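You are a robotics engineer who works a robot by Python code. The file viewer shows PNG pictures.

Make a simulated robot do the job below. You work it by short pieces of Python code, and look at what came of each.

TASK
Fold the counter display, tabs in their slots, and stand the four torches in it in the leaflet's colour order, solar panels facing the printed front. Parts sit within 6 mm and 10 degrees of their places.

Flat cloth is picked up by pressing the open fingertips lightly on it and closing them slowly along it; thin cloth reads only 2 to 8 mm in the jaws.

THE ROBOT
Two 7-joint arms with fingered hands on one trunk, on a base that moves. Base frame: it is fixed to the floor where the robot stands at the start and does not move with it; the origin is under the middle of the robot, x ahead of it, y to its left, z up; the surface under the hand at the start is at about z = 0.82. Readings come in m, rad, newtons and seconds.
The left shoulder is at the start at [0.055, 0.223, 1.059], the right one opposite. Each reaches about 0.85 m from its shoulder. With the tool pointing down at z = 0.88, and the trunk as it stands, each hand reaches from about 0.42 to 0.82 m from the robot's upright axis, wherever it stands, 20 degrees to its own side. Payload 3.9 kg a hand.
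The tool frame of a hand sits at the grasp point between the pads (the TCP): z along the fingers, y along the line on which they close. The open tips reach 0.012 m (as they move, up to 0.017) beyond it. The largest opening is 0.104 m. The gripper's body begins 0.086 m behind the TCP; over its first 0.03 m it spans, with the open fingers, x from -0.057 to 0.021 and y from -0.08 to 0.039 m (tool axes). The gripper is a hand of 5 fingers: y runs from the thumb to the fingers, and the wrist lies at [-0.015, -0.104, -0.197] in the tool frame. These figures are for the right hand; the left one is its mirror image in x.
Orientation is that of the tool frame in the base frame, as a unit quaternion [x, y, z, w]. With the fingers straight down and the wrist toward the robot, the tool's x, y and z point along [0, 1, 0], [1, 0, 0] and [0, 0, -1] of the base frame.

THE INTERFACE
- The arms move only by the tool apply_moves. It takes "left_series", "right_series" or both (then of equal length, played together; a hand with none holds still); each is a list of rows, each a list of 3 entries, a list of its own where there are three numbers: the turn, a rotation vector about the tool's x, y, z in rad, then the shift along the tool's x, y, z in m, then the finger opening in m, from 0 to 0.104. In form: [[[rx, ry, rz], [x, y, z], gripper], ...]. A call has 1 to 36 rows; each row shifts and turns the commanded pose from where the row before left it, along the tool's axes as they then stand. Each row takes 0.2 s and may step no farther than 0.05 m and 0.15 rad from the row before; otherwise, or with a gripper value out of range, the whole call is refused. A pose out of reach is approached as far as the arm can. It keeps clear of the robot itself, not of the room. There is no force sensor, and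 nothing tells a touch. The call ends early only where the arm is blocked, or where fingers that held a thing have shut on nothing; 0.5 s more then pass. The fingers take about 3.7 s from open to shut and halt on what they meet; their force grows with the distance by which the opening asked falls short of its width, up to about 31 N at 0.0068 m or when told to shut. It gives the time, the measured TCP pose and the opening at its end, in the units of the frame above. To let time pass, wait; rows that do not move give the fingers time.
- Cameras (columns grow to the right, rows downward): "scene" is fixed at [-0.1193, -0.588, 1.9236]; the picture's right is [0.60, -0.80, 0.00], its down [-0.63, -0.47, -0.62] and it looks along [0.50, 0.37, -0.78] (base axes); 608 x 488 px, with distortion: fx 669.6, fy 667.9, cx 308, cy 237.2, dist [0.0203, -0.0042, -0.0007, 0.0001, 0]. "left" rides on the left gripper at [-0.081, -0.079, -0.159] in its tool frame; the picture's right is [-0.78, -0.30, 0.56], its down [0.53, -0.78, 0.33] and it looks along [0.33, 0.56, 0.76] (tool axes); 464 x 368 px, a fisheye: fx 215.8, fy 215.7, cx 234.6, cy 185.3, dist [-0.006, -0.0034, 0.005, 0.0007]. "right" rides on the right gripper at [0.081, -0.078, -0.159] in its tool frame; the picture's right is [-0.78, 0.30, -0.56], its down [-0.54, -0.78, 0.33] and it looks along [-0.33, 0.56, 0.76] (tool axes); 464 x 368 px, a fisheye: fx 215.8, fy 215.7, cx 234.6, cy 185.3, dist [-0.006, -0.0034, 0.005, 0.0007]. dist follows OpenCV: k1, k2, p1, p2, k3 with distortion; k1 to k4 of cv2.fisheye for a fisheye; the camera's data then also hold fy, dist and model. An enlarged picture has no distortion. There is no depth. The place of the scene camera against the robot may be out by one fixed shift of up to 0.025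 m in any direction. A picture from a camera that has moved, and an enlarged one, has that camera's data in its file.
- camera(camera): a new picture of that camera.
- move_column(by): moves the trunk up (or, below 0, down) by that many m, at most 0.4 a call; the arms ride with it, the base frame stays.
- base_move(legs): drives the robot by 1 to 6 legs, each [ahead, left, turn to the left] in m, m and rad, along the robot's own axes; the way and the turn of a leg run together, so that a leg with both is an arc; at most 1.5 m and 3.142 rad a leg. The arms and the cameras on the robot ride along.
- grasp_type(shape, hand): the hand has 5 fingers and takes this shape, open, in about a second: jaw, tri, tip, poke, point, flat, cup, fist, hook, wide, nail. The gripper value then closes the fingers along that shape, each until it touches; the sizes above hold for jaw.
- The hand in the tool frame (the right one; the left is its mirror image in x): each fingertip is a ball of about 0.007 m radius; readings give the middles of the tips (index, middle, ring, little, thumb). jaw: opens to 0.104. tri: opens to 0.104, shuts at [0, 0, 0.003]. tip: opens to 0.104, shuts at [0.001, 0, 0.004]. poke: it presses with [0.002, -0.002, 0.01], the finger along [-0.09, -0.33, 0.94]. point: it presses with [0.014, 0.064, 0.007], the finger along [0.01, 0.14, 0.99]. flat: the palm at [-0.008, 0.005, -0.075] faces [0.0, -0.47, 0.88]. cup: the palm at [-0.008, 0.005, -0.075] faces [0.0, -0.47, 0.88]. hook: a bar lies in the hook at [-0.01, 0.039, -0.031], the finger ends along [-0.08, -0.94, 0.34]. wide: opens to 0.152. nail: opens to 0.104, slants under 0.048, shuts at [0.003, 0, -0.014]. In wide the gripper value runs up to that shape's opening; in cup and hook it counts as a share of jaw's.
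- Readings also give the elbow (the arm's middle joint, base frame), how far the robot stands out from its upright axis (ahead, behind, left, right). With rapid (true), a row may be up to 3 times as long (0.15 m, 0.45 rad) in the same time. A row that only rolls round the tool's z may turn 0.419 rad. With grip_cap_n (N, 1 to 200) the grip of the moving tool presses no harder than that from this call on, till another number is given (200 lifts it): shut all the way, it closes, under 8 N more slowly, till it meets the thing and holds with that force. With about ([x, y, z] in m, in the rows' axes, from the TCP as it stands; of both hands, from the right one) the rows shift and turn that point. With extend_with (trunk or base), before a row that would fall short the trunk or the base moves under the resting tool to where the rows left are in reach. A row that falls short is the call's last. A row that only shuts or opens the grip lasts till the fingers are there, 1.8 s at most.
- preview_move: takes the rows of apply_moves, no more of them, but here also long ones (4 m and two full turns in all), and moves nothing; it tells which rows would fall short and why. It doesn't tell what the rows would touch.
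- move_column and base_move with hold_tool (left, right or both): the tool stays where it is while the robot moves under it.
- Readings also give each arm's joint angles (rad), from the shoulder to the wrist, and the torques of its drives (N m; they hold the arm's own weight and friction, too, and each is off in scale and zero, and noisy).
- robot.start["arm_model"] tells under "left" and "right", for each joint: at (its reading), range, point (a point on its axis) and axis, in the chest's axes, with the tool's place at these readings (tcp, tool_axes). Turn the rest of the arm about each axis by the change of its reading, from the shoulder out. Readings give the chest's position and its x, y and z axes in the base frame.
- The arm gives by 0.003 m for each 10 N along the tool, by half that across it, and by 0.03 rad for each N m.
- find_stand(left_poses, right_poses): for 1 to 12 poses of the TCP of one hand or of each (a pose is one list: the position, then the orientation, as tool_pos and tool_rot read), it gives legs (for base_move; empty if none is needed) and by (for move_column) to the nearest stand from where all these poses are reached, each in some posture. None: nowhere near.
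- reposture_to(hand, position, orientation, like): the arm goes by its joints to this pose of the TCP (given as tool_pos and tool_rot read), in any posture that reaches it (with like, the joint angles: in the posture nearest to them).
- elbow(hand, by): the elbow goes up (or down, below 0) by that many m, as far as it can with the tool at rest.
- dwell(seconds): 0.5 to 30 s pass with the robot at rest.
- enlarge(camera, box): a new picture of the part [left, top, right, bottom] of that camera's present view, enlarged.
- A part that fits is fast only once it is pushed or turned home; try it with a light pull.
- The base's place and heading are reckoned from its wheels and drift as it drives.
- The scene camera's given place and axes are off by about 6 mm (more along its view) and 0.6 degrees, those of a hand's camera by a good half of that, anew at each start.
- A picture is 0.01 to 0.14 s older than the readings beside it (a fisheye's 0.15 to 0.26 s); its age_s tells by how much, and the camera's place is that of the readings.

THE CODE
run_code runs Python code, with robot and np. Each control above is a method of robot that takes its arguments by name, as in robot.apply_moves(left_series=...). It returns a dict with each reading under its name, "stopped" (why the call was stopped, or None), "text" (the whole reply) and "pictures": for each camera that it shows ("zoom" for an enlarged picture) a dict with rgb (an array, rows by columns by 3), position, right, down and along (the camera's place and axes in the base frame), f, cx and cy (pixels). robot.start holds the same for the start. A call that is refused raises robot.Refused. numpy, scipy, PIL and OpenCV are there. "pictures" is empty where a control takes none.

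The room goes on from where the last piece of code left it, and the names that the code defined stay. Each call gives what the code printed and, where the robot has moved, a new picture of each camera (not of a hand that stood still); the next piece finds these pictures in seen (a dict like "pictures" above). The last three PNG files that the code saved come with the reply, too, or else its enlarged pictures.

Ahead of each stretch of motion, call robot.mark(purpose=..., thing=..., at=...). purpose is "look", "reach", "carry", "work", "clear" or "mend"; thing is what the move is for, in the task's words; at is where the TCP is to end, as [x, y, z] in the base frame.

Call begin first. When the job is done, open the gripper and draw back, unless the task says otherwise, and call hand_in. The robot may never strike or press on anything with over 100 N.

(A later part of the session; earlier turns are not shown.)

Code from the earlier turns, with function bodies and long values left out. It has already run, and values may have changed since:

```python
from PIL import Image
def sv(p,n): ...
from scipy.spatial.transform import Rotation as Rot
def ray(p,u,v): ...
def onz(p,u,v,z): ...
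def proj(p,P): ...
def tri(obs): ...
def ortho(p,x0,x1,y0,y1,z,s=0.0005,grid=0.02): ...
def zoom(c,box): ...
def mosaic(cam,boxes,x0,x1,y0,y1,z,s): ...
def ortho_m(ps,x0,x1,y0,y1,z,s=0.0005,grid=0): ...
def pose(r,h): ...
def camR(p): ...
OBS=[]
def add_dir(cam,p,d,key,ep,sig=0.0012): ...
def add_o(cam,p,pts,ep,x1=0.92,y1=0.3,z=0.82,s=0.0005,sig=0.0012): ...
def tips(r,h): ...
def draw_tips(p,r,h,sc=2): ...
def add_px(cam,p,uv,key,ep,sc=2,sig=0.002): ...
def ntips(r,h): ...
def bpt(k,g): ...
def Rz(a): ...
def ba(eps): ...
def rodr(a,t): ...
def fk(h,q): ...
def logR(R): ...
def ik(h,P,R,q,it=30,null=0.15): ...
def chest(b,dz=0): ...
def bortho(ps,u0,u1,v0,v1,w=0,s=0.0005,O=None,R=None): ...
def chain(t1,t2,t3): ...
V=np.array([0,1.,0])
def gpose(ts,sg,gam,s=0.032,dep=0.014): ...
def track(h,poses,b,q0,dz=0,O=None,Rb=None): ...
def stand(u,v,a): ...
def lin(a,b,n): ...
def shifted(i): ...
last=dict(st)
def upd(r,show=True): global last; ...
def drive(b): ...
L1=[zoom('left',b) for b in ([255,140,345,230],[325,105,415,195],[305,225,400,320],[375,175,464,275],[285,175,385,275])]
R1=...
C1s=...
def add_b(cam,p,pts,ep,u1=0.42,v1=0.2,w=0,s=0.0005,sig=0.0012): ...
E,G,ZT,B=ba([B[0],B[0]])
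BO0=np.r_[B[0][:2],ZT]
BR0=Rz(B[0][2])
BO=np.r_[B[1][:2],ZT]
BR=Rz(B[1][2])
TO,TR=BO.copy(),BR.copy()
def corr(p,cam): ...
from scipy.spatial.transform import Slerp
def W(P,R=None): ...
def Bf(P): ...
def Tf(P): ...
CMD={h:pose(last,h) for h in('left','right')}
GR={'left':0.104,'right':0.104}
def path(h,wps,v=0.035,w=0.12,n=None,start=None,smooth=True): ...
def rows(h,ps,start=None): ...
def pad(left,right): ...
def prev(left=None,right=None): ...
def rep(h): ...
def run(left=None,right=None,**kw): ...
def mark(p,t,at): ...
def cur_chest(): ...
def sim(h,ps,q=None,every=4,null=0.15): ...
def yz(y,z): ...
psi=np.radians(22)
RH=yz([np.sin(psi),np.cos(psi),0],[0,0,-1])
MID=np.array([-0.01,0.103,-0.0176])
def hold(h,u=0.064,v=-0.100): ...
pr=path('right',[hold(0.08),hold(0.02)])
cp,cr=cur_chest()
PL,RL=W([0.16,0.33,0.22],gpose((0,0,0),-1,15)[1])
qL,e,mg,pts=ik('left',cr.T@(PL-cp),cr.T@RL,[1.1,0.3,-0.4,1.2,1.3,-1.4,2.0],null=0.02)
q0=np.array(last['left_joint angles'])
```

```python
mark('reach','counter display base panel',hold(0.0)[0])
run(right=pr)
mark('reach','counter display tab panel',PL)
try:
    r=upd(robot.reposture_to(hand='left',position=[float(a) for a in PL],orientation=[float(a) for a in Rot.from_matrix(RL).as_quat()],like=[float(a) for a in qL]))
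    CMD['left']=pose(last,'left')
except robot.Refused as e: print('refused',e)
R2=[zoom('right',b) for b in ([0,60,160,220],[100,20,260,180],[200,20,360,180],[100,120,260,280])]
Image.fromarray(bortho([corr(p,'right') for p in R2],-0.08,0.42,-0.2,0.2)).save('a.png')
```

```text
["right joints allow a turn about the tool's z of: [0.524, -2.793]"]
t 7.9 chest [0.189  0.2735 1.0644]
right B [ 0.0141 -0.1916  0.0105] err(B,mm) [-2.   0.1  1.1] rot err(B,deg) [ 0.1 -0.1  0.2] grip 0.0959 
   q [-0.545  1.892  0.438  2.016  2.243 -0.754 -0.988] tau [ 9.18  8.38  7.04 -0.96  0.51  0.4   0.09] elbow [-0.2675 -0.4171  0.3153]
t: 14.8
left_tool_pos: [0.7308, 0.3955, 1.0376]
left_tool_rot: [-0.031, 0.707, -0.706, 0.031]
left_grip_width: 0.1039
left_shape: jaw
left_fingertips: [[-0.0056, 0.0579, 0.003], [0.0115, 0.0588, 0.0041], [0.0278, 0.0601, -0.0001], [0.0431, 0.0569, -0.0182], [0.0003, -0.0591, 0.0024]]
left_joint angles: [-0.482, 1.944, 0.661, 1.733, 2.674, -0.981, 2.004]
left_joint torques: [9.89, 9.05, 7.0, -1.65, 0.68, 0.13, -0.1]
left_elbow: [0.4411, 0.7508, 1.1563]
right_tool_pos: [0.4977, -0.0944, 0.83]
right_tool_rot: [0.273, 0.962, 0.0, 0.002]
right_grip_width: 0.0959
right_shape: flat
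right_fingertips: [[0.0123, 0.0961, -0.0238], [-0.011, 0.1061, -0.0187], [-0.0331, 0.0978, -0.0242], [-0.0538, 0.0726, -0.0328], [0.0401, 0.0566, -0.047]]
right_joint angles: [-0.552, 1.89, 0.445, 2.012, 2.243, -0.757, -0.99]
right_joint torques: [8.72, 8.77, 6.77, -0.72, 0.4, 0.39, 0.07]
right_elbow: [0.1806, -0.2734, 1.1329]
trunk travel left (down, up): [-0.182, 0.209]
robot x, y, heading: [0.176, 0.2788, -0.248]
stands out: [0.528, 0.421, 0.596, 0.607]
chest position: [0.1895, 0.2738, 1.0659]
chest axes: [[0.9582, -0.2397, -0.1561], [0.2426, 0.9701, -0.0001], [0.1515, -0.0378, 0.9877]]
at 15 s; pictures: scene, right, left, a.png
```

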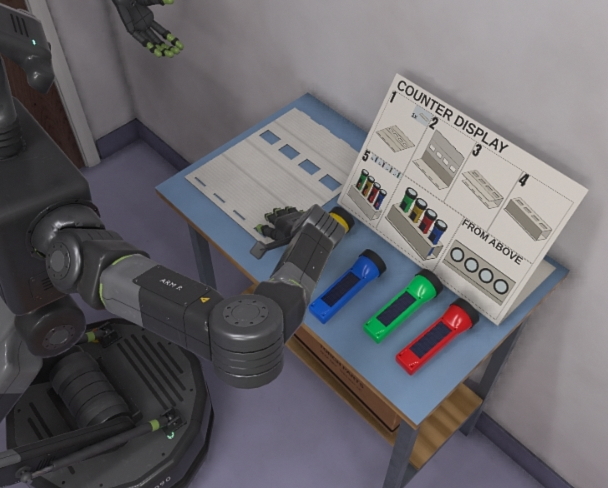

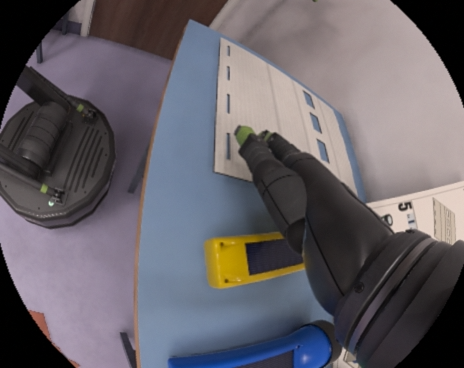

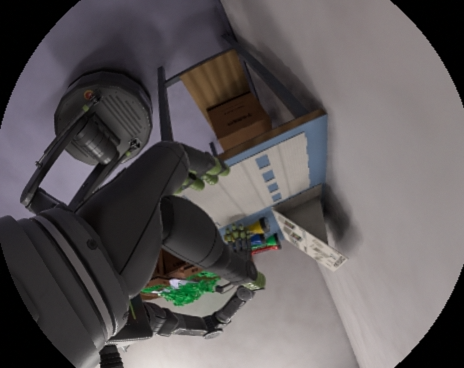

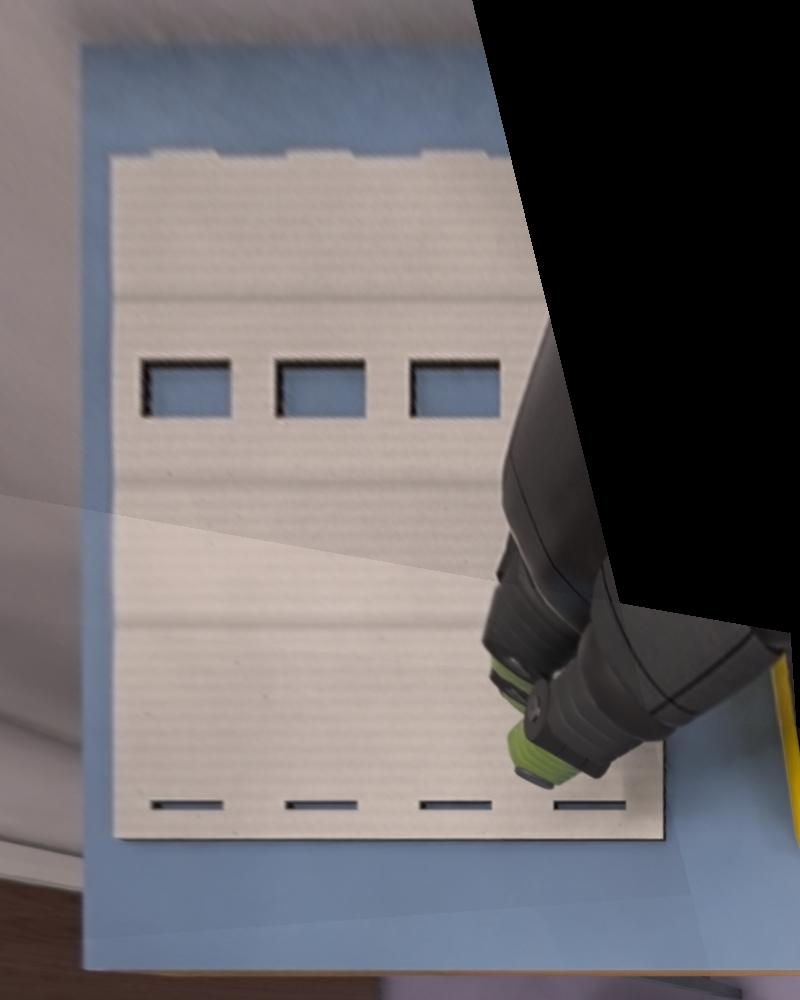

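```python
add_b('right',R2[0],dict(NR=(664,838.5),NL=(114,837.5),FL=(111,156),h3FL=(141,358),h3NR=(231,417),h1FL=(409,359),h1NR=(500,417.5),s3FL=(150.5,800),s3NR=(223.5,809.5),s0FL=(553.5,800.5),s0NR=(626.5,809.5)),1)
E,G,ZT,B=ba(B);print(E,ZT,B,np.degrees(B[:,2]),G)
BO0=np.r_[B[0][:2],ZT];BR0=Rz(B[0][2]);BO=np.r_[B[1][:2],ZT];BR=Rz(B[1][2]);TO,TR=BO.copy(),BR.copy()
L2=[zoom('left',b) for b in ([230,110,330,210],[190,160,290,260])]
Image.fromarray(bortho([corr(p,'left') for p in L2],-0.08,0.42,-0.2,0.2)).save('a.png')
SH=0.055
def gw(ts,sh=0,out=0,s=0.044,dep=0.013,gam=15):
    P,R=gpose(ts,-1,gam,s=s,dep=dep);return W(P+V*(sh+out),R)
pl=path('left',[gw((0,0,0),SH,0.06)+(0.035,)])
TS=[(0,0,0)]+lin((0,0,0),(90,0,0),8)+lin((90,0,0),(90,80,0),7)+lin((90,80,0),(90,90,90),9)+lin((90,90,90),(90,90,130),4)
full=pl[1::2]+[gw(t,SH*max(0.2,1-i/8))+(0.035,) for i,t in enumerate(TS)]
print(len(pl[1::2]));prev(left=full);sim('left',full,every=3)
```

```text
cost 27.883309260776215 n 88 sd z,B [0.001  0.0009 0.0008 0.0019 0.0006 0.0006 0.0017]
{'left': array([ 0.0007,  0.0044, -0.0043, -0.0011,  0.0057, -0.004 ]), 'right': array([ 0.0002, -0.0047, -0.0034, -0.0069,  0.0025,  0.0046]), 'scene': array([ 0.0021,  0.018 ,  0.013 , -0.0047,  0.0031,  0.0041])} 0.8222226871816759 [[ 0.5141  0.0997 -0.1728]
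 [ 0.5145  0.0977 -0.1762]] [ -9.9015 -10.094 ] {'W': np.float64(0.27073432076920034), 'L': np.float64(0.3345922892504988), 'pitch': np.float64(0.06610187586500559), 'hu': np.float64(0.22119646037452756), 'hw': np.float64(0.04494898819025103), 'hl': np.float64(0.028785162013780133), 'su': np.float64(0.016279193416249095), 'sw': np.float64(0.036028736494946416), 'sl': np.float64(0.004436053291652303)}
5
preview 34 left hand would fall short: row 4, 5, 6, 7, 8, 9, 10, 11, 19, 20, 21, 22, 23, 24, 25, 26, 27, 28, 29, 30, 31, 32 (row 4: joint 1, 5 at its end (1 is at the shoulder); short by 0.043 m and 0.0 rad; another posture of the arm reaches the last pose; with extend_with the robot looks for a place from which the rows are in reach)
left fingertips at the last pose, as now bent (base frame): [[0.542, 0.227, 0.815], [0.53, 0.223, 0.827], [0.518, 0.225, 0.839], [0.51, 0.241, 0.856], [0.626, 0.211, 0.895]]
0 [-0.7   2.    0.78  1.68  2.68 -0.91  1.94] 0.0 elbow [-0.16  0.62  0.32] wrist [0.12 0.5  0.28]
2 [-1.12  2.21  0.98  1.43  2.78 -0.78  1.74] 0.0121 elbow [-0.08  0.58  0.29] wrist [0.19 0.46 0.2 ]
3 [-1.12  2.34  0.98  1.27  2.83 -0.76  1.61] 0.0991 elbow [-0.05  0.54  0.3 ] wrist [0.22 0.44 0.22]
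4 [-1.12  2.42  1.01  1.16  2.83 -0.74  1.56] 0.1696 elbow [-0.03  0.52  0.3 ] wrist [0.24 0.42 0.24]
5 [-1.12  2.52  1.01  1.2   2.83 -0.63  1.64] 0.1714 elbow [-0.02  0.5   0.31] wrist [0.24 0.36 0.24]
6 [-1.12  2.46  1.04  1.33  2.83 -0.47  1.53] 0.1365 elbow [-0.03  0.51  0.3 ] wrist [0.22 0.36 0.23]
7 [-1.12  2.39  1.09  1.49  2.82 -0.31  1.46] 0.1154 elbow [-0.04  0.53  0.3 ] wrist [0.19 0.35 0.23]
8 [-1.12  2.32  1.16  1.64  2.63 -0.14  1.48] 0.1138 elbow [-0.05  0.55  0.3 ] wrist [0.16 0.34 0.24]
9 [-1.12  2.27  1.16  1.78  2.23  0.03  1.73] 0.0907 elbow [-0.06  0.56  0.29] wrist [0.13 0.34 0.23]
12 [-0.93  2.35  0.66  2.14  2.11  0.8   1.47] 0.0 elbow [-0.06  0.55  0.34] wrist [0.03 0.32 0.16]
15 [-1.12  2.35  0.63  2.22  1.73  1.22  0.99] 0.0 elbow [-0.05  0.55  0.29] wrist [-0.02  0.32  0.09]
16 [-1.12  2.42  0.55  2.18  1.6   1.39  0.86] 0.0133 elbow [-0.04  0.53  0.29] wrist [-0.01  0.32  0.08]
17 [-1.12  2.5   0.49  2.12  1.48  1.54  0.71] 0.0292 elbow [-0.02  0.51  0.3 ] wrist [-0.    0.32  0.06]
18 [-1.12  2.54  0.45  2.05  1.36  1.64  0.55] 0.0514 elbow [-0.02  0.5   0.3 ] wrist [0.01 0.33 0.05]
19 [-1.12  2.54  0.44  1.97  1.24  1.7   0.4 ] 0.08 elbow [-0.02  0.5   0.3 ] wrist [0.03 0.34 0.05]
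20 [-1.12  2.54  0.45  1.89  1.11  1.72  0.25] 0.1051 elbow [-0.02  0.5   0.3 ] wrist [0.06 0.35 0.05]
21 [-1.12  2.54  0.46  1.83  1.01  1.71  0.15] 0.1064 elbow [-0.02  0.5   0.3 ] wrist [0.08 0.35 0.05]
22 [-1.12  2.54  0.48  1.77  0.91  1.69  0.04] 0.1048 elbow [-0.02  0.5   0.3 ] wrist [0.09 0.35 0.06]
23 [-1.12  2.54  0.51  1.72  0.81  1.66 -0.06] 0.1004 elbow [-0.02  0.5   0.3 ] wrist [0.11 0.35 0.07]
24 [-1.12  2.54  0.53  1.69  0.72  1.61 -0.15] 0.0931 elbow [-0.02  0.5   0.3 ] wrist [0.12 0.35 0.07]
25 [-1.12  2.54  0.55  1.66  0.62  1.55 -0.25] 0.0826 elbow [-0.02  0.5   0.3 ] wrist [0.13 0.35 0.08]
26 [-1.12  2.54  0.57  1.65  0.53  1.48 -0.34] 0.069 elbow [-0.02  0.5   0.3 ] wrist [0.13 0.35 0.08]
27 [-1.12  2.54  0.6   1.66  0.44  1.4  -0.43] 0.0519 elbow [-0.02  0.5   0.3 ] wrist [0.13 0.34 0.09]
28 [-1.12  2.54  0.62  1.68  0.35  1.3  -0.51] 0.0314 elbow [-0.02  0.5   0.3 ] wrist [0.13 0.33 0.09]
29 [-1.12  2.54  0.64  1.71  0.27  1.19 -0.59] 0.0075 elbow [-0.02  0.5   0.3 ] wrist [0.12 0.32 0.1 ]
30 [-1.09  2.51  0.66  1.76  0.19  1.08 -0.66] 0.0 elbow [-0.02  0.5   0.31] wrist [0.11 0.32 0.11]
33 [-0.96  2.43  0.66  1.94 -0.01  0.71 -0.87] 0.0 elbow [-0.05  0.52  0.34] wrist [0.08 0.32 0.15]
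at 15 s; pictures: scene, a.png
```

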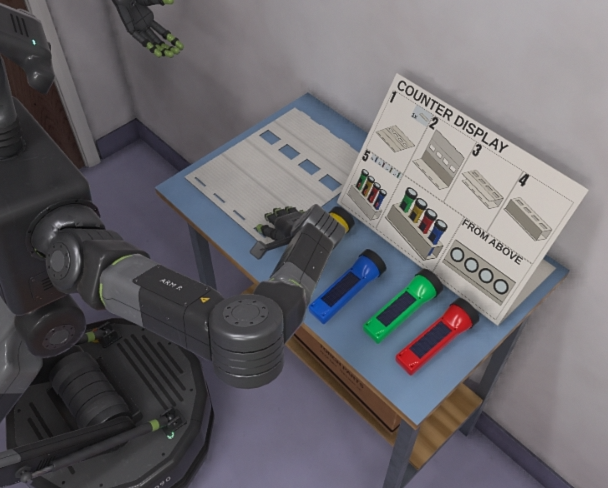

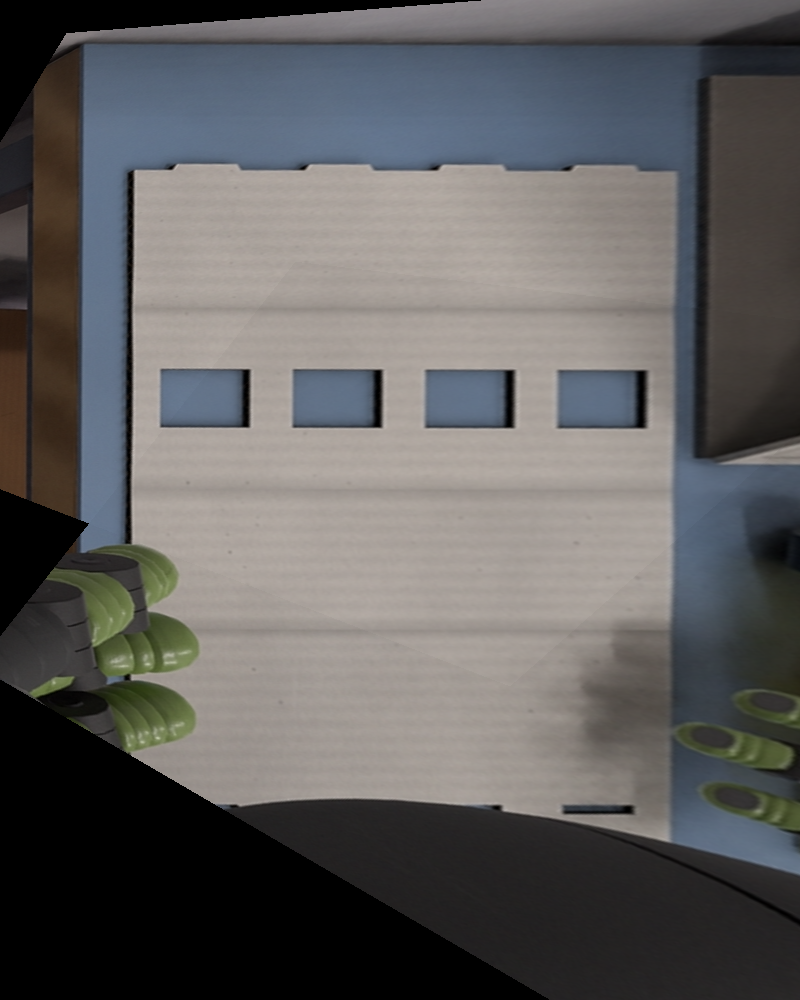

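```python
add_b('left',L2[0],dict(FL=(134.5,169.5),FR=(677,171),h3FL=(160.5,368.5),h3NR=(250.5,426.5),h0FL=(557,370),h0NR=(647,428),s0FL=(563,804.5),s0NR=(635,813.5)),1)
E,G,ZT,B=ba(B);print(E,ZT,B,np.degrees(B[:,2]),G)
BO0=np.r_[B[0][:2],ZT];BR0=Rz(B[0][2]);BO=np.r_[B[1][:2],ZT];BR=Rz(B[1][2]);TO,TR=BO.copy(),BR.copy()
C1,C2,C3=0.106,0.176,0.266;W2=0.135
upd(robot.elbow(hand='left',by=-0.28),False);rep('left')
CMD['left']=pose(last,'left')
pl=path('left',[gw((0,0,0),SH,0.06)+(0.035,)])
full=pl[1::2]+[gw(t,SH*max(0.2,1-i/8))+(0.035,) for i,t in enumerate(TS)]
print(len(pl[1::2]));prev(left=full);sim('left',full,every=3)
```

```text
cost 29.81393416027357 n 96 sd z,B [0.0004 0.0005 0.0003 0.0015 0.0004 0.0003 0.0012]
{'left': array([ 0.0003,  0.0046, -0.0043, -0.0001,  0.0067, -0.005 ]), 'right': array([ 0.0004, -0.0046, -0.0036, -0.0071,  0.003 ,  0.0051]), 'scene': array([ 0.0009,  0.0182,  0.0132, -0.0044,  0.0041,  0.0038])} 0.8226886964310482 [[ 0.5142  0.0992 -0.1728]
 [ 0.5146  0.0974 -0.1767]] [ -9.9026 -10.1236] {'W': np.float64(0.2705646533079313), 'L': np.float64(0.33461281786317065), 'pitch': np.float64(0.06605096160982898), 'hu': np.float64(0.22113635315333616), 'hw': np.float64(0.04492226132950954), 'hl': np.float64(0.028785853814480875), 'su': np.float64(0.016270606210401488), 'sw': np.float64(0.036004480036189355), 'sl': np.float64(0.004436996801842697)}
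left B [0.1615 0.3296 0.2148] err(B,mm) [ 1.  -1.8 -0.1] rot err(B,deg) [0.1 0.  0.2] grip 0.1039 
   q [-1.117  1.831  1.489  1.735  2.37  -1.126  2.238] tau [10.15  3.23  6.97 -0.49  0.76  0.44 -0.18] elbow [-0.1755  0.6402  0.2635]
5
preview 34 left hand would fall short: row 4, 5, 6, 7, 8, 9, 10, 11, 19, 20, 21, 22, 23, 24, 25, 26, 27, 28, 29, 30, 31, 32 (row 4: joint 1, 5 at its end (1 is at the shoulder); short by 0.041 m and 0.0 rad; another posture of the arm reaches the last pose; with extend_with the robot looks for a place from which the rows are in reach)
left fingertips at the last pose, as now bent (base frame): [[0.54, 0.227, 0.815], [0.528, 0.224, 0.827], [0.516, 0.225, 0.84], [0.509, 0.242, 0.857], [0.624, 0.212, 0.895]]
0 [-0.89  1.94  1.06  1.68  2.53 -0.96  2.07] 0.0 elbow [-0.16  0.63  0.29] wrist [0.12 0.5  0.28]
2 [-1.12  2.21  0.99  1.44  2.76 -0.78  1.77] 0.0101 elbow [-0.08  0.58  0.28] wrist [0.19 0.46 0.19]
3 [-1.12  2.35  0.98  1.28  2.83 -0.75  1.63] 0.091 elbow [-0.05  0.54  0.29] wrist [0.22 0.44 0.21]
4 [-1.12  2.42  1.01  1.17  2.83 -0.74  1.57] 0.1616 elbow [-0.03  0.52  0.3 ] wrist [0.24 0.42 0.23]
5 [-1.12  2.52  1.01  1.21  2.83 -0.63  1.65] 0.1634 elbow [-0.02  0.5   0.3 ] wrist [0.24 0.36 0.23]
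6 [-1.12  2.46  1.04  1.34  2.83 -0.47  1.55] 0.1282 elbow [-0.03  0.51  0.3 ] wrist [0.22 0.36 0.22]
7 [-1.12  2.39  1.09  1.49  2.8  -0.3   1.48] 0.1085 elbow [-0.04  0.53  0.3 ] wrist [0.19 0.35 0.23]
8 [-1.12  2.32  1.16  1.65  2.6  -0.14  1.51] 0.1049 elbow [-0.05  0.55  0.29] wrist [0.16 0.34 0.24]
9 [-1.12  2.28  1.14  1.78  2.21  0.04  1.76] 0.0753 elbow [-0.06  0.56  0.29] wrist [0.13 0.34 0.22]
12 [-0.92  2.36  0.66  2.14  2.13  0.8   1.46] 0.0 elbow [-0.06  0.55  0.33] wrist [0.03 0.32 0.15]
15 [-1.11  2.35  0.63  2.23  1.74  1.22  0.99] 0.0 elbow [-0.05  0.55  0.29] wrist [-0.02  0.32  0.09]
16 [-1.12  2.42  0.57  2.19  1.61  1.38  0.85] 0.0114 elbow [-0.04  0.53  0.29] wrist [-0.01  0.32  0.07]
17 [-1.12  2.49  0.5   2.13  1.49  1.52  0.71] 0.0266 elbow [-0.02  0.51  0.29] wrist [-0.01  0.32  0.06]
18 [-1.12  2.54  0.46  2.06  1.37  1.63  0.55] 0.0473 elbow [-0.02  0.5   0.29] wrist [0.01 0.32 0.05]
19 [-1.12  2.54  0.45  1.98  1.24  1.69  0.4 ] 0.0756 elbow [-0.02  0.5   0.29] wrist [0.03 0.33 0.05]
20 [-1.12  2.54  0.46  1.9   1.12  1.71  0.26] 0.1006 elbow [-0.02  0.5   0.29] wrist [0.06 0.34 0.05]
21 [-1.12  2.54  0.47  1.83  1.01  1.7   0.15] 0.1019 elbow [-0.02  0.5   0.29] wrist [0.08 0.35 0.05]
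22 [-1.12  2.54  0.49  1.78  0.91  1.68  0.05] 0.1004 elbow [-0.02  0.5   0.3 ] wrist [0.09 0.35 0.06]
23 [-1.12  2.54  0.52  1.73  0.81  1.65 -0.05] 0.096 elbow [-0.02  0.5   0.3 ] wrist [0.11 0.35 0.06]
24 [-1.12  2.54  0.54  1.69  0.72  1.6  -0.14] 0.0888 elbow [-0.02  0.5   0.3 ] wrist [0.12 0.35 0.07]
25 [-1.12  2.54  0.56  1.67  0.62  1.54 -0.24] 0.0784 elbow [-0.02  0.5   0.3 ] wrist [0.13 0.35 0.07]
26 [-1.12  2.54  0.59  1.66  0.53  1.47 -0.33] 0.0648 elbow [-0.02  0.5   0.3 ] wrist [0.13 0.35 0.08]
27 [-1.12  2.54  0.61  1.66  0.44  1.39 -0.42] 0.0478 elbow [-0.02  0.5   0.3 ] wrist [0.13 0.34 0.09]
28 [-1.12  2.54  0.63  1.68  0.35  1.29 -0.5 ] 0.0274 elbow [-0.02  0.5   0.3 ] wrist [0.13 0.33 0.09]
29 [-1.12  2.54  0.66  1.72  0.26  1.18 -0.58] 0.0037 elbow [-0.02  0.5   0.3 ] wrist [0.12 0.32 0.09]
30 [-1.09  2.51  0.67  1.77  0.19  1.08 -0.65] 0.0 elbow [-0.02  0.5   0.31] wrist [0.12 0.32 0.11]
33 [-0.95  2.44  0.67  1.95 -0.01  0.71 -0.85] 0.0 elbow [-0.05  0.53  0.33] wrist [0.08 0.32 0.15]
at 17 s; pictures: scene, left
```

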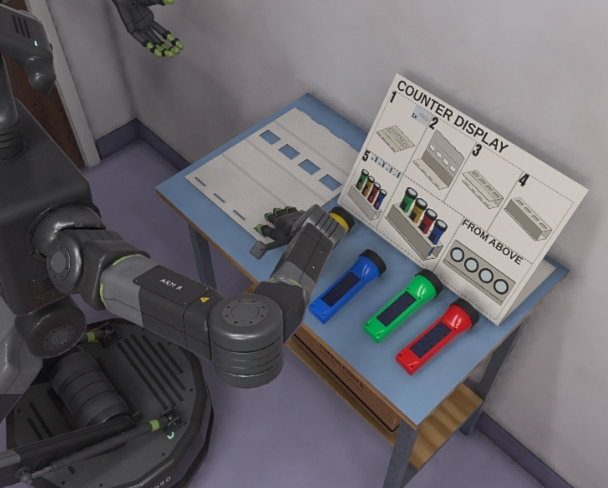

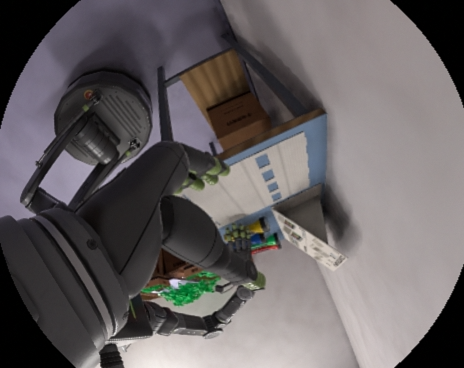

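```python
cp,cr=cur_chest();q0=np.array(last['left_joint angles'])
for tgt in ([0.24,0.32,0.06],[0.2,0.33,0.13]):
    PL,RL=W(tgt,gpose((0,0,0),-1,15)[1])
    qL,e,mg,pts=ik('left',cr.T@(PL-cp),cr.T@RL,[0.9,0.5,-0.1,1.2,1.5,-1.4,2.0],null=0.02);print(qL,e)
    for s in np.linspace(0,1,9):
        p,r_,pts,_=fk('left',q0+(qL-q0)*s);print(Bf(cr@p+cp).round(3),Bf(cr@pts[5]+cp).round(3),Bf(cr@pts[3]+cp).round(3))
```

```text
[ 0.8486  0.6715 -0.1863  1.4143  1.5475 -1.566   2.1523] 1.6085846959573866e-15
[0.16  0.332 0.216] [0.093 0.518 0.321] [-0.177  0.643  0.262]
[0.163 0.425 0.215] [0.062 0.587 0.33 ] [-0.224  0.658  0.257]
[0.153 0.505 0.2  ] [0.028 0.648 0.317] [-0.262  0.665  0.232]
[0.141 0.559 0.167] [0.002 0.691 0.282] [-0.285  0.664  0.19 ]
[0.138 0.577 0.122] [-0.003  0.71   0.232] [-0.287  0.653  0.141]
[0.152 0.556 0.077] [0.017 0.7   0.182] [-0.265  0.634  0.093]
[0.18  0.5   0.047] [0.061 0.661 0.146] [-0.223  0.605  0.057]
[0.214 0.417 0.041] [0.119 0.595 0.138] [-0.167  0.569  0.04 ]
[0.24 0.32 0.06] [0.174 0.507 0.164] [-0.104  0.527  0.046]
[ 0.8602  0.7773 -0.1283  1.6063  1.655  -1.6325  2.3381] 1.856065721149676e-15
[0.16  0.332 0.216] [0.093 0.518 0.321] [-0.177  0.643  0.262]
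[0.157 0.41  0.218] [0.062 0.576 0.334] [-0.22   0.657  0.26 ]
[0.145 0.476 0.21 ] [0.03  0.626 0.329] [-0.256  0.664  0.238]
[0.133 0.52  0.188] [0.006 0.662 0.305] [-0.278  0.665  0.202]
[0.129 0.535 0.158] [-0.001  0.679  0.27 ] [-0.281  0.658  0.158]
[0.138 0.52  0.128] [0.014 0.673 0.234] [-0.263  0.642  0.114]
[0.158 0.476 0.11 ] [0.047 0.643 0.21 ] [-0.226  0.62   0.08 ]
[0.181 0.409 0.11 ] [0.092 0.589 0.208] [-0.174  0.59   0.062]
[0.2  0.33 0.13] [0.134 0.517 0.234] [-0.115  0.555  0.066]
at 17 s; pictures: none, as the robot has not moved
```

```python
PL,RL=W([0.19,0.33,0.165],gpose((0,0,0),-1,15)[1])
qL,e,mg,pts=ik('left',cr.T@(PL-cp),cr.T@RL,[0.8,0.95,0.0,1.6,1.8,-1.6,2.4],null=0.0);print(qL,e)
a=pose(last,'left')[0]
print([round(float(np.linalg.norm(cr@fk('left',q0+(qL-q0)*s)[0]+cp-(a+(PL-a)*s))),3) for s in np.linspace(0,1,9)])
mark('reach','counter display tab panel',PL)
r=upd(robot.reposture_to(hand='left',position=[float(a) for a in PL],orientation=[float(a) for a in Rot.from_matrix(RL).as_quat()],like=[float(a) for a in qL]),False)
CMD['left']=(PL,RL);rep('left')
pl=path('left',[gw((0,0,0),SH,0.06)+(0.035,)])
full=pl[1::2]+[gw(t,SH*max(0.2,1-i/8))+(0.035,) for i,t in enumerate(TS)]
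print(len(pl[1::2]));prev(left=full);sim('left',full,every=3)
```

```text
[ 0.93    0.8467 -0.1783  1.6429  1.7348 -1.6201  2.4107] 2.658532021366787e-16
[0.003, 0.076, 0.138, 0.18, 0.195, 0.182, 0.142, 0.079, 0.0]
left B [0.1896 0.3301 0.1647] err(B,mm) [-0.4  0.1 -0.3] rot err(B,deg) [0.  0.2 0.1] grip 0.1039 
   q [-0.819  1.957  0.897  1.641  2.627 -0.944  1.936] tau [11.18  6.97  7.46 -1.47  0.79  0.04 -0.11] elbow [-0.1563  0.6257  0.3045]
4
preview 33 left hand would fall short: row 3, 4, 5, 6, 7, 8, 9, 10, 18, 19, 20, 21, 22, 23, 24, 25, 26, 27, 28, 29, 30, 31 (row 3: joint 1, 5 at its end (1 is at the shoulder); short by 0.043 m and 0.0 rad; another posture of the arm reaches the last pose; with extend_with the robot looks for a place from which the rows are in reach)
left fingertips at the last pose, as now bent (base frame): [[0.541, 0.227, 0.814], [0.529, 0.223, 0.826], [0.517, 0.225, 0.839], [0.51, 0.241, 0.856], [0.626, 0.211, 0.894]]
0 [-0.95  2.06  0.91  1.57  2.7  -0.86  1.84] 0.0 elbow [-0.12  0.61  0.3 ] wrist [0.15 0.5  0.23]
1 [-1.12  2.19  0.97  1.43  2.78 -0.8   1.73] 0.01 elbow [-0.08  0.58  0.28] wrist [0.19 0.47 0.19]
2 [-1.12  2.34  0.97  1.27  2.83 -0.76  1.61] 0.0969 elbow [-0.05  0.55  0.3 ] wrist [0.22 0.44 0.21]
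3 [-1.12  2.42  1.01  1.17  2.83 -0.74  1.57] 0.1676 elbow [-0.03  0.52  0.3 ] wrist [0.24 0.42 0.24]
4 [-1.12  2.52  1.01  1.21  2.83 -0.63  1.64] 0.1696 elbow [-0.02  0.5   0.31] wrist [0.24 0.36 0.24]
5 [-1.12  2.46  1.04  1.34  2.83 -0.47  1.54] 0.1348 elbow [-0.03  0.51  0.3 ] wrist [0.22 0.36 0.23]
6 [-1.12  2.39  1.09  1.49  2.81 -0.3   1.47] 0.1147 elbow [-0.04  0.53  0.3 ] wrist [0.19 0.35 0.23]
7 [-1.12  2.32  1.16  1.65  2.61 -0.14  1.5 ] 0.1122 elbow [-0.05  0.55  0.3 ] wrist [0.16 0.34 0.24]
8 [-1.12  2.28  1.14  1.78  2.2   0.04  1.77] 0.0828 elbow [-0.06  0.56  0.29] wrist [0.13 0.34 0.23]
9 [-1.01  2.35  0.82  1.9   2.09  0.37  1.86] 0.0 elbow [-0.06  0.55  0.32] wrist [0.1  0.33 0.17]
12 [-0.97  2.34  0.64  2.22  2.03  0.97  1.27] 0.0 elbow [-0.06  0.55  0.32] wrist [0.   0.32 0.14]
15 [-1.12  2.43  0.55  2.18  1.61  1.4   0.85] 0.0139 elbow [-0.03  0.53  0.29] wrist [-0.01  0.32  0.07]
16 [-1.12  2.51  0.49  2.13  1.49  1.54  0.7 ] 0.0297 elbow [-0.02  0.51  0.3 ] wrist [-0.    0.32  0.06]
17 [-1.12  2.54  0.46  2.05  1.37  1.64  0.55] 0.0532 elbow [-0.02  0.5   0.3 ] wrist [0.01 0.33 0.05]
18 [-1.12  2.54  0.45  1.97  1.24  1.69  0.39] 0.0816 elbow [-0.02  0.5   0.3 ] wrist [0.03 0.34 0.05]
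19 [-1.12  2.54  0.45  1.89  1.12  1.72  0.25] 0.1064 elbow [-0.02  0.5   0.3 ] wrist [0.06 0.35 0.05]
20 [-1.12  2.54  0.47  1.83  1.01  1.71  0.15] 0.1076 elbow [-0.02  0.5   0.3 ] wrist [0.08 0.35 0.05]
21 [-1.12  2.54  0.49  1.77  0.91  1.68  0.05] 0.106 elbow [-0.02  0.5   0.3 ] wrist [0.09 0.35 0.06]
22 [-1.12  2.54  0.51  1.72  0.81  1.65 -0.05] 0.1016 elbow [-0.02  0.5   0.3 ] wrist [0.11 0.35 0.07]
23 [-1.12  2.54  0.53  1.69  0.72  1.6  -0.15] 0.0942 elbow [-0.02  0.5   0.3 ] wrist [0.12 0.35 0.07]
24 [-1.12  2.54  0.56  1.66  0.62  1.55 -0.25] 0.0839 elbow [-0.02  0.5   0.3 ] wrist [0.13 0.35 0.08]
25 [-1.12  2.54  0.58  1.65  0.53  1.48 -0.34] 0.0703 elbow [-0.02  0.5   0.3 ] wrist [0.13 0.35 0.08]
26 [-1.12  2.54  0.6   1.66  0.44  1.39 -0.43] 0.0534 elbow [-0.02  0.5   0.3 ] wrist [0.13 0.34 0.09]
27 [-1.12  2.54  0.63  1.68  0.35  1.29 -0.51] 0.033 elbow [-0.02  0.5   0.3 ] wrist [0.13 0.33 0.09]
28 [-1.12  2.54  0.65  1.71  0.27  1.18 -0.59] 0.0093 elbow [-0.02  0.5   0.3 ] wrist [0.12 0.32 0.1 ]
30 [-1.05  2.49  0.67  1.81  0.12  0.96 -0.73] 0.0 elbow [-0.03  0.51  0.32] wrist [0.11 0.32 0.12]
32 [-0.96  2.44  0.67  1.94 -0.01  0.71 -0.86] 0.0 elbow [-0.05  0.52  0.34] wrist [0.08 0.32 0.15]
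at 22 s; pictures: scene, left
```

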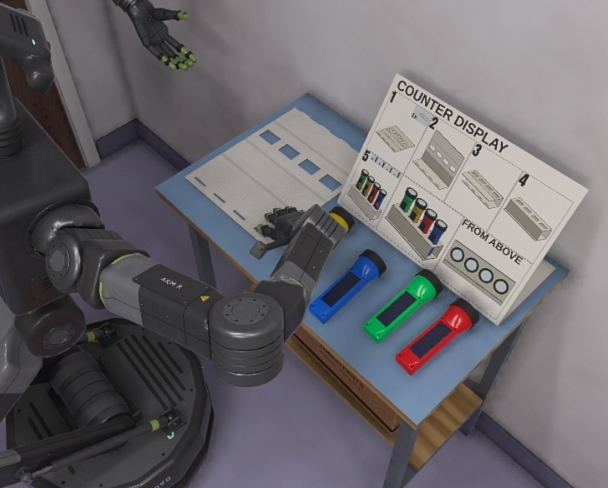

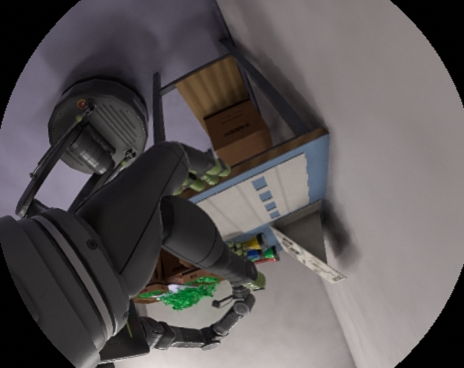

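```python
cp,cr=cur_chest();q0=np.array(last['left_joint angles']);a=pose(last,'left')[0]
def segd(p,a,b):
    t=np.clip((p-a)@(b-a)/((b-a)@(b-a)),0,1);return np.linalg.norm(p-a-t*(b-a))
for tgt in ([0.30,0.28,0.0],[0.28,0.36,0.0],[0.26,0.45,0.0],[0.2,0.5,0.0],[0.1,0.45,0.0],[0.1,0.33,0.0],[0.0,0.4,0.0]):
    PL,RL=W(tgt,gpose((0,0,0),-1,15)[1]);print(tgt,'high branch err',round(ik('left',cr.T@(PL-cp),cr.T@RL,q0)[1],3))
    for seed in ([1.5,1.0,-1.0,1.3,1.9,-1.2,2.2],[0.9,0.8,-0.3,1.3,1.7,-1.4,2.2],[0.5,0.7,0.2,1.3,1.4,-1.6,2.2],[0.3,0.5,0.6,1.3,1.2,-1.8,2.0]):
        qL,e,mg,pts=ik('left',cr.T@(PL-cp),cr.T@RL,seed,null=0.0)
        ps=[cr@fk('left',q0+(qL-q0)*s)[0]+cp for s in np.linspace(0,1,15)]
        print('   ',qL.round(2),round(e,3),'dev',round(max(segd(p,a,PL) for p in ps),3),'sink',round(PL[2]-min(p[2] for p in ps),3),'umax',round(max(Bf(p)[0] for p in ps),3))
```

```text
[0.3, 0.28, 0.0] high branch err 0.156
    [ 1.22  0.76 -1.05  1.07  2.04 -1.11  1.89] 0.0 dev 0.264 sink 0.02 umax 0.3
    [ 1.    0.58 -0.46  1.07  1.58 -1.37  1.96] 0.0 dev 0.284 sink 0.025 umax 0.3
    [ 0.95  0.43 -0.17  1.07  1.32 -1.54  1.94] 0.0 dev 0.3 sink 0.031 umax 0.3
    [ 0.94  0.3   0.08  1.07  1.08 -1.67  1.89] 0.0 dev 0.318 sink 0.037 umax 0.3
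[0.28, 0.36, 0.0] high branch err 0.141
    [ 1.18  0.88 -1.01  1.03  2.13 -1.22  1.76] 0.0 dev 0.241 sink 0.009 umax 0.28
    [ 0.96  0.7  -0.39  1.03  1.66 -1.47  1.85] 0.0 dev 0.266 sink 0.011 umax 0.28
    [ 0.92  0.55 -0.09  1.03  1.38 -1.63  1.84] 0.0 dev 0.286 sink 0.015 umax 0.28
    [ 0.92  0.43  0.15  1.03  1.15 -1.76  1.8 ] 0.0 dev 0.306 sink 0.02 umax 0.28
[0.26, 0.45, 0.0] high branch err 0.14
    [ 1.18  0.96 -0.99  0.86  2.19 -1.39  1.58] 0.0 dev 0.204 sink 0.006 umax 0.26
    [ 0.98  0.8  -0.35  0.86  1.71 -1.6   1.66] 0.0 dev 0.232 sink 0.004 umax 0.26
    [ 0.95  0.67 -0.03  0.86  1.42 -1.73  1.66] 0.0 dev 0.255 sink 0.006 umax 0.26
    [ 0.96  0.57  0.19  0.86  1.19 -1.83  1.63] 0.0 dev 0.276 sink 0.008 umax 0.26
[0.2, 0.5, 0.0] high branch err 0.083
    [ 1.05  1.17 -0.96  1.02  2.31 -1.38  1.52] 0.0 dev 0.141 sink 0.0 umax 0.2
    [ 0.76  0.95 -0.23  1.02  1.83 -1.62  1.65] 0.0 dev 0.166 sink 0.0 umax 0.2
    [ 0.74  0.78  0.11  1.02  1.51 -1.81  1.67] 0.0 dev 0.19 sink 0.0 umax 0.2
    [ 0.78  0.66  0.32  1.02  1.28 -1.94  1.64] 0.0 dev 0.21 sink 0.0 umax 0.2
[0.1, 0.45, 0.0] high branch err 0.0
    [ 0.82  1.52 -1.04  1.61  2.54 -1.02  1.5 ] 0.0 dev 0.087 sink 0.0 umax 0.19
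    [ 0.07  1.13  0.13  1.61  2.02 -1.35  1.81] 0.0 dev 0.091 sink 0.0 umax 0.19
    [ 0.24  0.76  0.39  1.61  1.65 -1.75  1.91] 0.0 dev 0.126 sink 0.0 umax 0.19
    [ 0.36  0.57  0.54  1.61  1.44 -1.98  1.91] 0.0 dev 0.147 sink 0.0 umax 0.19
[0.1, 0.33, 0.0] high branch err 0.0
    [ 0.85  1.4  -1.04  1.9   2.24 -0.76  1.89] 0.0 dev 0.115 sink 0.0 umax 0.19
    [ 0.21  1.02 -0.07  1.9   1.8  -1.18  2.13] 0.0 dev 0.121 sink 0.0 umax 0.19
    [ 0.26  0.6   0.23  1.9   1.5  -1.63  2.16] 0.0 dev 0.153 sink 0.001 umax 0.19
    [ 0.36  0.33  0.42  1.9   1.29 -1.93  2.11] 0.0 dev 0.178 sink 0.005 umax 0.19
[0.0, 0.4, 0.0] high branch err 0.0
    [ 0.87  1.78 -1.31  2.04  2.66 -0.73  1.36] 0.0 dev 0.06 sink 0.0 umax 0.19
    [-0.47  0.98  0.57  2.04  1.95 -1.28  1.92] 0.0 dev 0.057 sink 0.0 umax 0.19
    [-0.14  0.64  0.62  2.04  1.7  -1.71  2.03] 0.0 dev 0.091 sink 0.0 umax 0.19
    [ 0.04  0.44  0.7   2.04  1.56 -1.98  2.04] 0.0 dev 0.112 sink 0.0 umax 0.19
at 22 s; pictures: none, as the robot has not moved
```

```python
PL,RL=W([0.18,0.49,0.0],gpose((0,0,0),-1,15)[1])
qL,e,mg,pts=ik('left',cr.T@(PL-cp),cr.T@RL,[0.7,0.95,-0.2,1.1,1.85,-1.55,1.7],null=0.0);print(qL,ik('left',cr.T@(PL-cp),cr.T@RL,q0)[1])
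mark('reach','counter display tab panel',PL)
r=upd(robot.reposture_to(hand='left',position=[float(a) for a in PL],orientation=[float(a) for a in Rot.from_matrix(RL).as_quat()],like=[float(a) for a in qL]),False)
CMD['left']=(PL,RL);rep('left')
pl=path('left',[gw((0,0,0),SH,0.06)+(0.035,)])
full=pl[1::2]+[gw(t,SH*max(0.2,1-i/8))+(0.035,) for i,t in enumerate(TS)]
print(len(pl[1::2]));prev(left=full);sim('left',full,every=3)
```

```text
[ 0.6271  0.9995 -0.1723  1.1629  1.8814 -1.5708  1.6989] 0.0508481394202233
left B [ 0.1801  0.4896 -0.0005] err(B,mm) [ 0.1 -0.4 -0.5] rot err(B,deg) [-0.1  0.1 -0.1] grip 0.104 
   q [ 0.627  0.991 -0.161  1.155  1.871 -1.581  1.696] tau [10.37 12.17  5.39  3.32  0.87  0.01 -0.09] elbow [-0.1809  0.603   0.0856]
5
preview 34 every row is in reach
left fingertips at the last pose, as now bent (base frame): [[0.541, 0.227, 0.815], [0.529, 0.223, 0.826], [0.518, 0.225, 0.839], [0.51, 0.241, 0.856], [0.626, 0.211, 0.894]]
0 [ 0.69  0.95 -0.25  1.21  1.84 -1.51  1.78] 0.0 elbow [-0.16  0.59  0.08] wrist [0.14 0.64 0.1 ]
3 [ 0.98  0.63 -0.53  1.14  1.64 -1.32  1.99] 0.0 elbow [-0.07  0.51  0.07] wrist [0.22 0.46 0.1 ]
6 [ 1.03  0.49 -0.61  1.27  1.48 -1.11  2.1 ] 0.0 elbow [-0.05  0.47  0.06] wrist [0.22 0.36 0.13]
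9 [ 0.85  0.56 -0.49  1.76  1.21 -0.84  2.04] 0.0 elbow [-0.09  0.49  0.03] wrist [0.13 0.34 0.17]
12 [ 0.56  0.49 -0.34  2.14  0.98 -0.6   1.72] 0.0 elbow [-0.16  0.48 -0.02] wrist [0.03 0.32 0.15]
15 [ 0.61  0.89 -0.81  2.22  1.15  0.26  1.16] 0.0 elbow [-0.17  0.58  0.05] wrist [-0.02  0.32  0.09]
18 [ 0.67  0.9  -1.06  2.04  0.53  0.79  1.17] 0.0 elbow [-0.17  0.58  0.05] wrist [-0.01  0.32  0.02]
21 [ 0.68  0.78 -1.04  1.79  0.08  1.16  1.02] 0.0 elbow [-0.15  0.55  0.03] wrist [ 0.04  0.32 -0.02]
24 [ 0.79  0.72 -1.    1.66 -0.25  1.37  0.78] 0.0 elbow [-0.12  0.53  0.04] wrist [0.09 0.32 0.  ]
27 [ 0.94  0.73 -1.04  1.65 -0.52  1.43  0.45] 0.0 elbow [-0.1   0.53  0.06] wrist [0.12 0.32 0.05]
30 [ 1.08  0.8  -1.1   1.76 -0.77  1.32  0.16] 0.0 elbow [-0.08  0.55  0.1 ] wrist [0.12 0.32 0.11]
33 [ 1.17  0.89 -1.14  1.94 -1.05  1.12 -0.02] 0.0 elbow [-0.09  0.57  0.13] wrist [0.08 0.32 0.15]
at 25 s; pictures: scene, left
```

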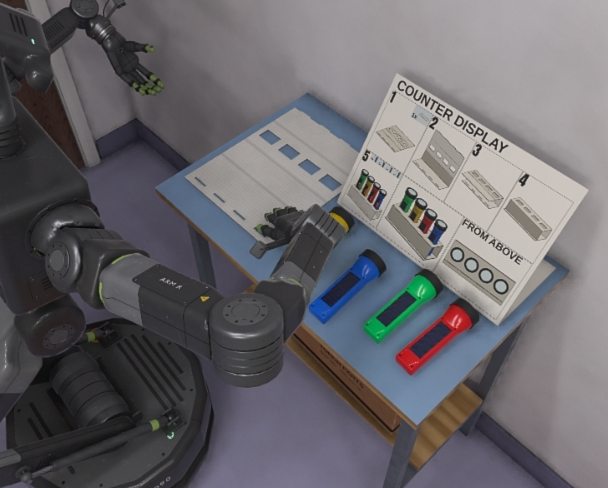

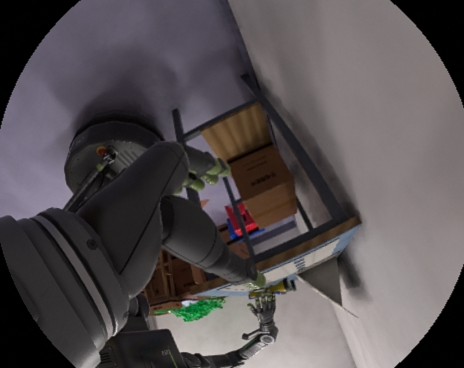

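```python
print(np.array(last['right_fingertips']));rep('right')
MID=np.array([-0.011,0.1061,-0.0187])
def wrench(h,tau0,pt=None):
    cp,cr=cur_chest();p,r,pts,axs=fk(h,last[h+'_joint angles'])
    if pt is not None:p=p+r@pt
    J=np.cross(axs,p-pts);d=np.array(last[h+'_joint torques'])-tau0
    return (cr@np.linalg.lstsq(J,d,rcond=None)[0])@BR
tauR=np.array(last['right_joint torques'])
mark('reach','counter display base panel',hold(-0.007)[0])
pr=path('right',[hold(0.004,v=-0.098)+(None,0.01),hold(-0.007,v=-0.098)+(None,0.003)])
run(left=pl,right=pr)
print(np.array(last['right_fingertips']));print(Bf(tips(last,'right')));print(wrench('right',tauR,MID));print(np.array(last['left_fingertips']))
sv(zoom('scene',[175,90,365,270]),'a.png')
```

```text
[[ 0.0123  0.0961 -0.0238]
 [-0.011   0.1061 -0.0187]
 [-0.0331  0.0978 -0.0242]
 [-0.0538  0.0726 -0.0328]
 [ 0.0401  0.0566 -0.047 ]]
right B [ 0.0173 -0.1915  0.0075] err(B,mm) [-1.2  0.5  2.7] rot err(B,deg) [-0.  -0.2  0.2] grip 0.0959 
   q [-0.559  1.894  0.445  2.011  2.244 -0.752 -0.993] tau [ 8.1   8.29  7.03 -0.93  0.44  0.4   0.11] elbow [-0.2636 -0.4184  0.3107]
["left joints allow a turn about the tool's z of: [1.396, -0.524]", "right joints allow a turn about the tool's z of: [0.349, -2.793]"]
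t 27.3 chest [0.1897 0.2741 1.0657]
left B [ 0.3094  0.2373 -0.0017] err(B,mm) [-0.6  0.3 -0.2] rot err(B,deg) [ 0.1  0.1 -0.1] grip 0.0362 
   q [ 1.023  0.489 -0.469  1.052  1.51  -1.342  2.002] tau [15.74  4.24  4.42  5.17  0.85  0.26 -0.08] elbow [-0.053   0.4644  0.0634]
right B [ 0.0152 -0.1904 -0.0159] err(B,mm) [1.2 1.9 2.8] rot err(B,deg) [ 0.2 -0.3  0.4] grip 0.0959 
   q [-0.62   1.89   0.44   2.016  2.231 -0.695 -1.025] tau [ 8.69  8.14  5.93 -0.76  0.21  0.25  0.13] elbow [-0.2598 -0.424   0.3037]
[[ 0.0123  0.0961 -0.0238]
 [-0.0114  0.107  -0.0213]
 [-0.0331  0.0978 -0.0242]
 [-0.0538  0.0726 -0.0328]
 [ 0.0401  0.0566 -0.047 ]]
[[ 0.039  -0.0966  0.0084]
 [ 0.0651 -0.0951  0.006 ]
 [ 0.0819 -0.1117  0.0089]
 [ 0.0918 -0.1428  0.0174]
 [-0.0015 -0.1232  0.0313]]
[-2.8522 -3.0024  1.577 ]
[[-0.0065  0.0252  0.0046]
 [ 0.0111  0.0253  0.0032]
 [ 0.0268  0.0249  0.0007]
 [ 0.0436  0.0269 -0.012 ]
 [-0.0005 -0.0252  0.0027]]
at 27 s; pictures: scene, right, left, a.png
```

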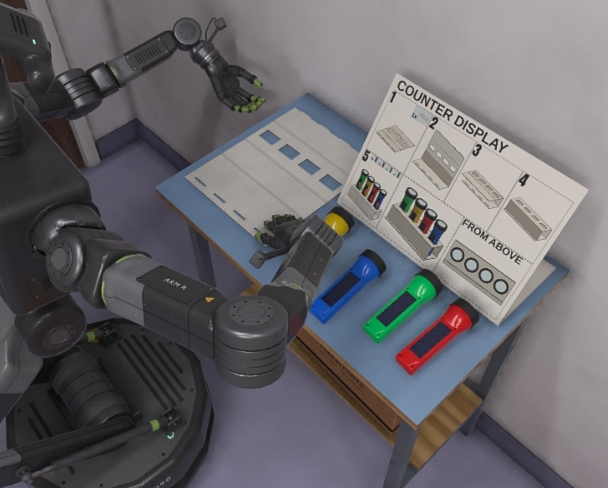

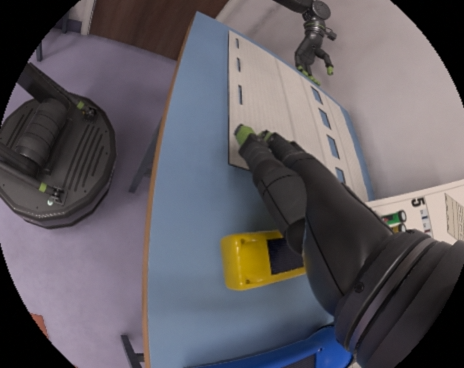

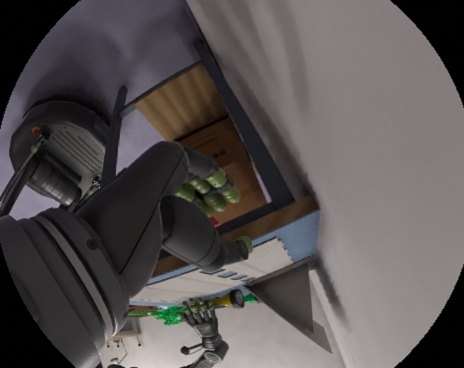

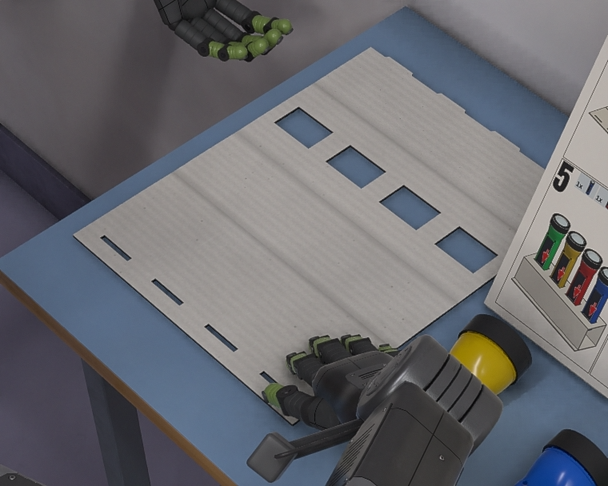

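```python
HH=-0.014
mark('work','counter display blank',hold(HH,v=-0.098+SH)[0])
run(right=path('right',[hold(HH,v=-0.098)+(None,0.004)],smooth=False))
print(np.array(last['right_fingertips']));print(Bf(tips(last,'right')));print(wrench('right',tauR,MID))
run(right=path('right',[hold(HH,v=-0.098+0.02)+(None,0.008)]))
print(Bf(tips(last,'right')))
def sc_ortho(n='a.png',w=0):
    global CS
    CS=[zoom('scene',b) for b in ([150,130,270,250],[220,75,340,195],[200,150,330,270])]
    Image.fromarray(bortho([corr(p,'scene') for p in CS],-0.08,0.42,-0.2,0.24,O=TO,R=TR,w=w)).save(n)
sc_ortho()
```

```text
["right joints allow a turn about the tool's z of: [0.349, -2.793]"]
t 28.2 chest [0.1887 0.2736 1.0665]
right B [ 0.0133 -0.1917 -0.0195] err(B,mm) [-0.7  0.5  6.2] rot err(B,deg) [ 1.2 -0.7  0.3] grip 0.0959 
   q [-0.644  1.876  0.449  2.011  2.244 -0.679 -1.054] tau [ 5.54  7.88  5.09 -0.3  -0.09  0.05  0.11] elbow [-0.2618 -0.425   0.3002]
[[ 0.0114  0.0959 -0.0246]
 [-0.0107  0.1085 -0.0234]
 [-0.0331  0.0978 -0.0242]
 [-0.0538  0.0726 -0.0328]
 [ 0.0401  0.0566 -0.047 ]]
[[ 0.0378 -0.0989  0.0074]
 [ 0.0631 -0.0954  0.0065]
 [ 0.0799 -0.1136  0.0072]
 [ 0.0897 -0.1448  0.0152]
 [-0.0036 -0.1253  0.0287]]
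[-0.315   1.2656 -5.6307]
["right joints allow a turn about the tool's z of: [0.349, -2.793]"]
t 29.6 chest [0.1887 0.2737 1.0665]
right B [ 0.0144 -0.1708 -0.0191] err(B,mm) [0.3 1.4 6.6] rot err(B,deg) [ 1.8 -1.3 -0.2] grip 0.0959 
   q [-0.658  1.911  0.452  2.054  2.229 -0.611 -0.998] tau [ 4.75  7.99  3.3   1.03 -0.4  -0.82 -0.01] elbow [-0.2526 -0.4169  0.307 ]
[[ 0.0388 -0.0775  0.0087]
 [ 0.0651 -0.0776  0.005 ]
 [ 0.0813 -0.0936  0.0092]
 [ 0.0908 -0.125   0.017 ]
 [-0.0025 -0.1048  0.0296]]
at 30 s; pictures: scene, right, left, a.png
```

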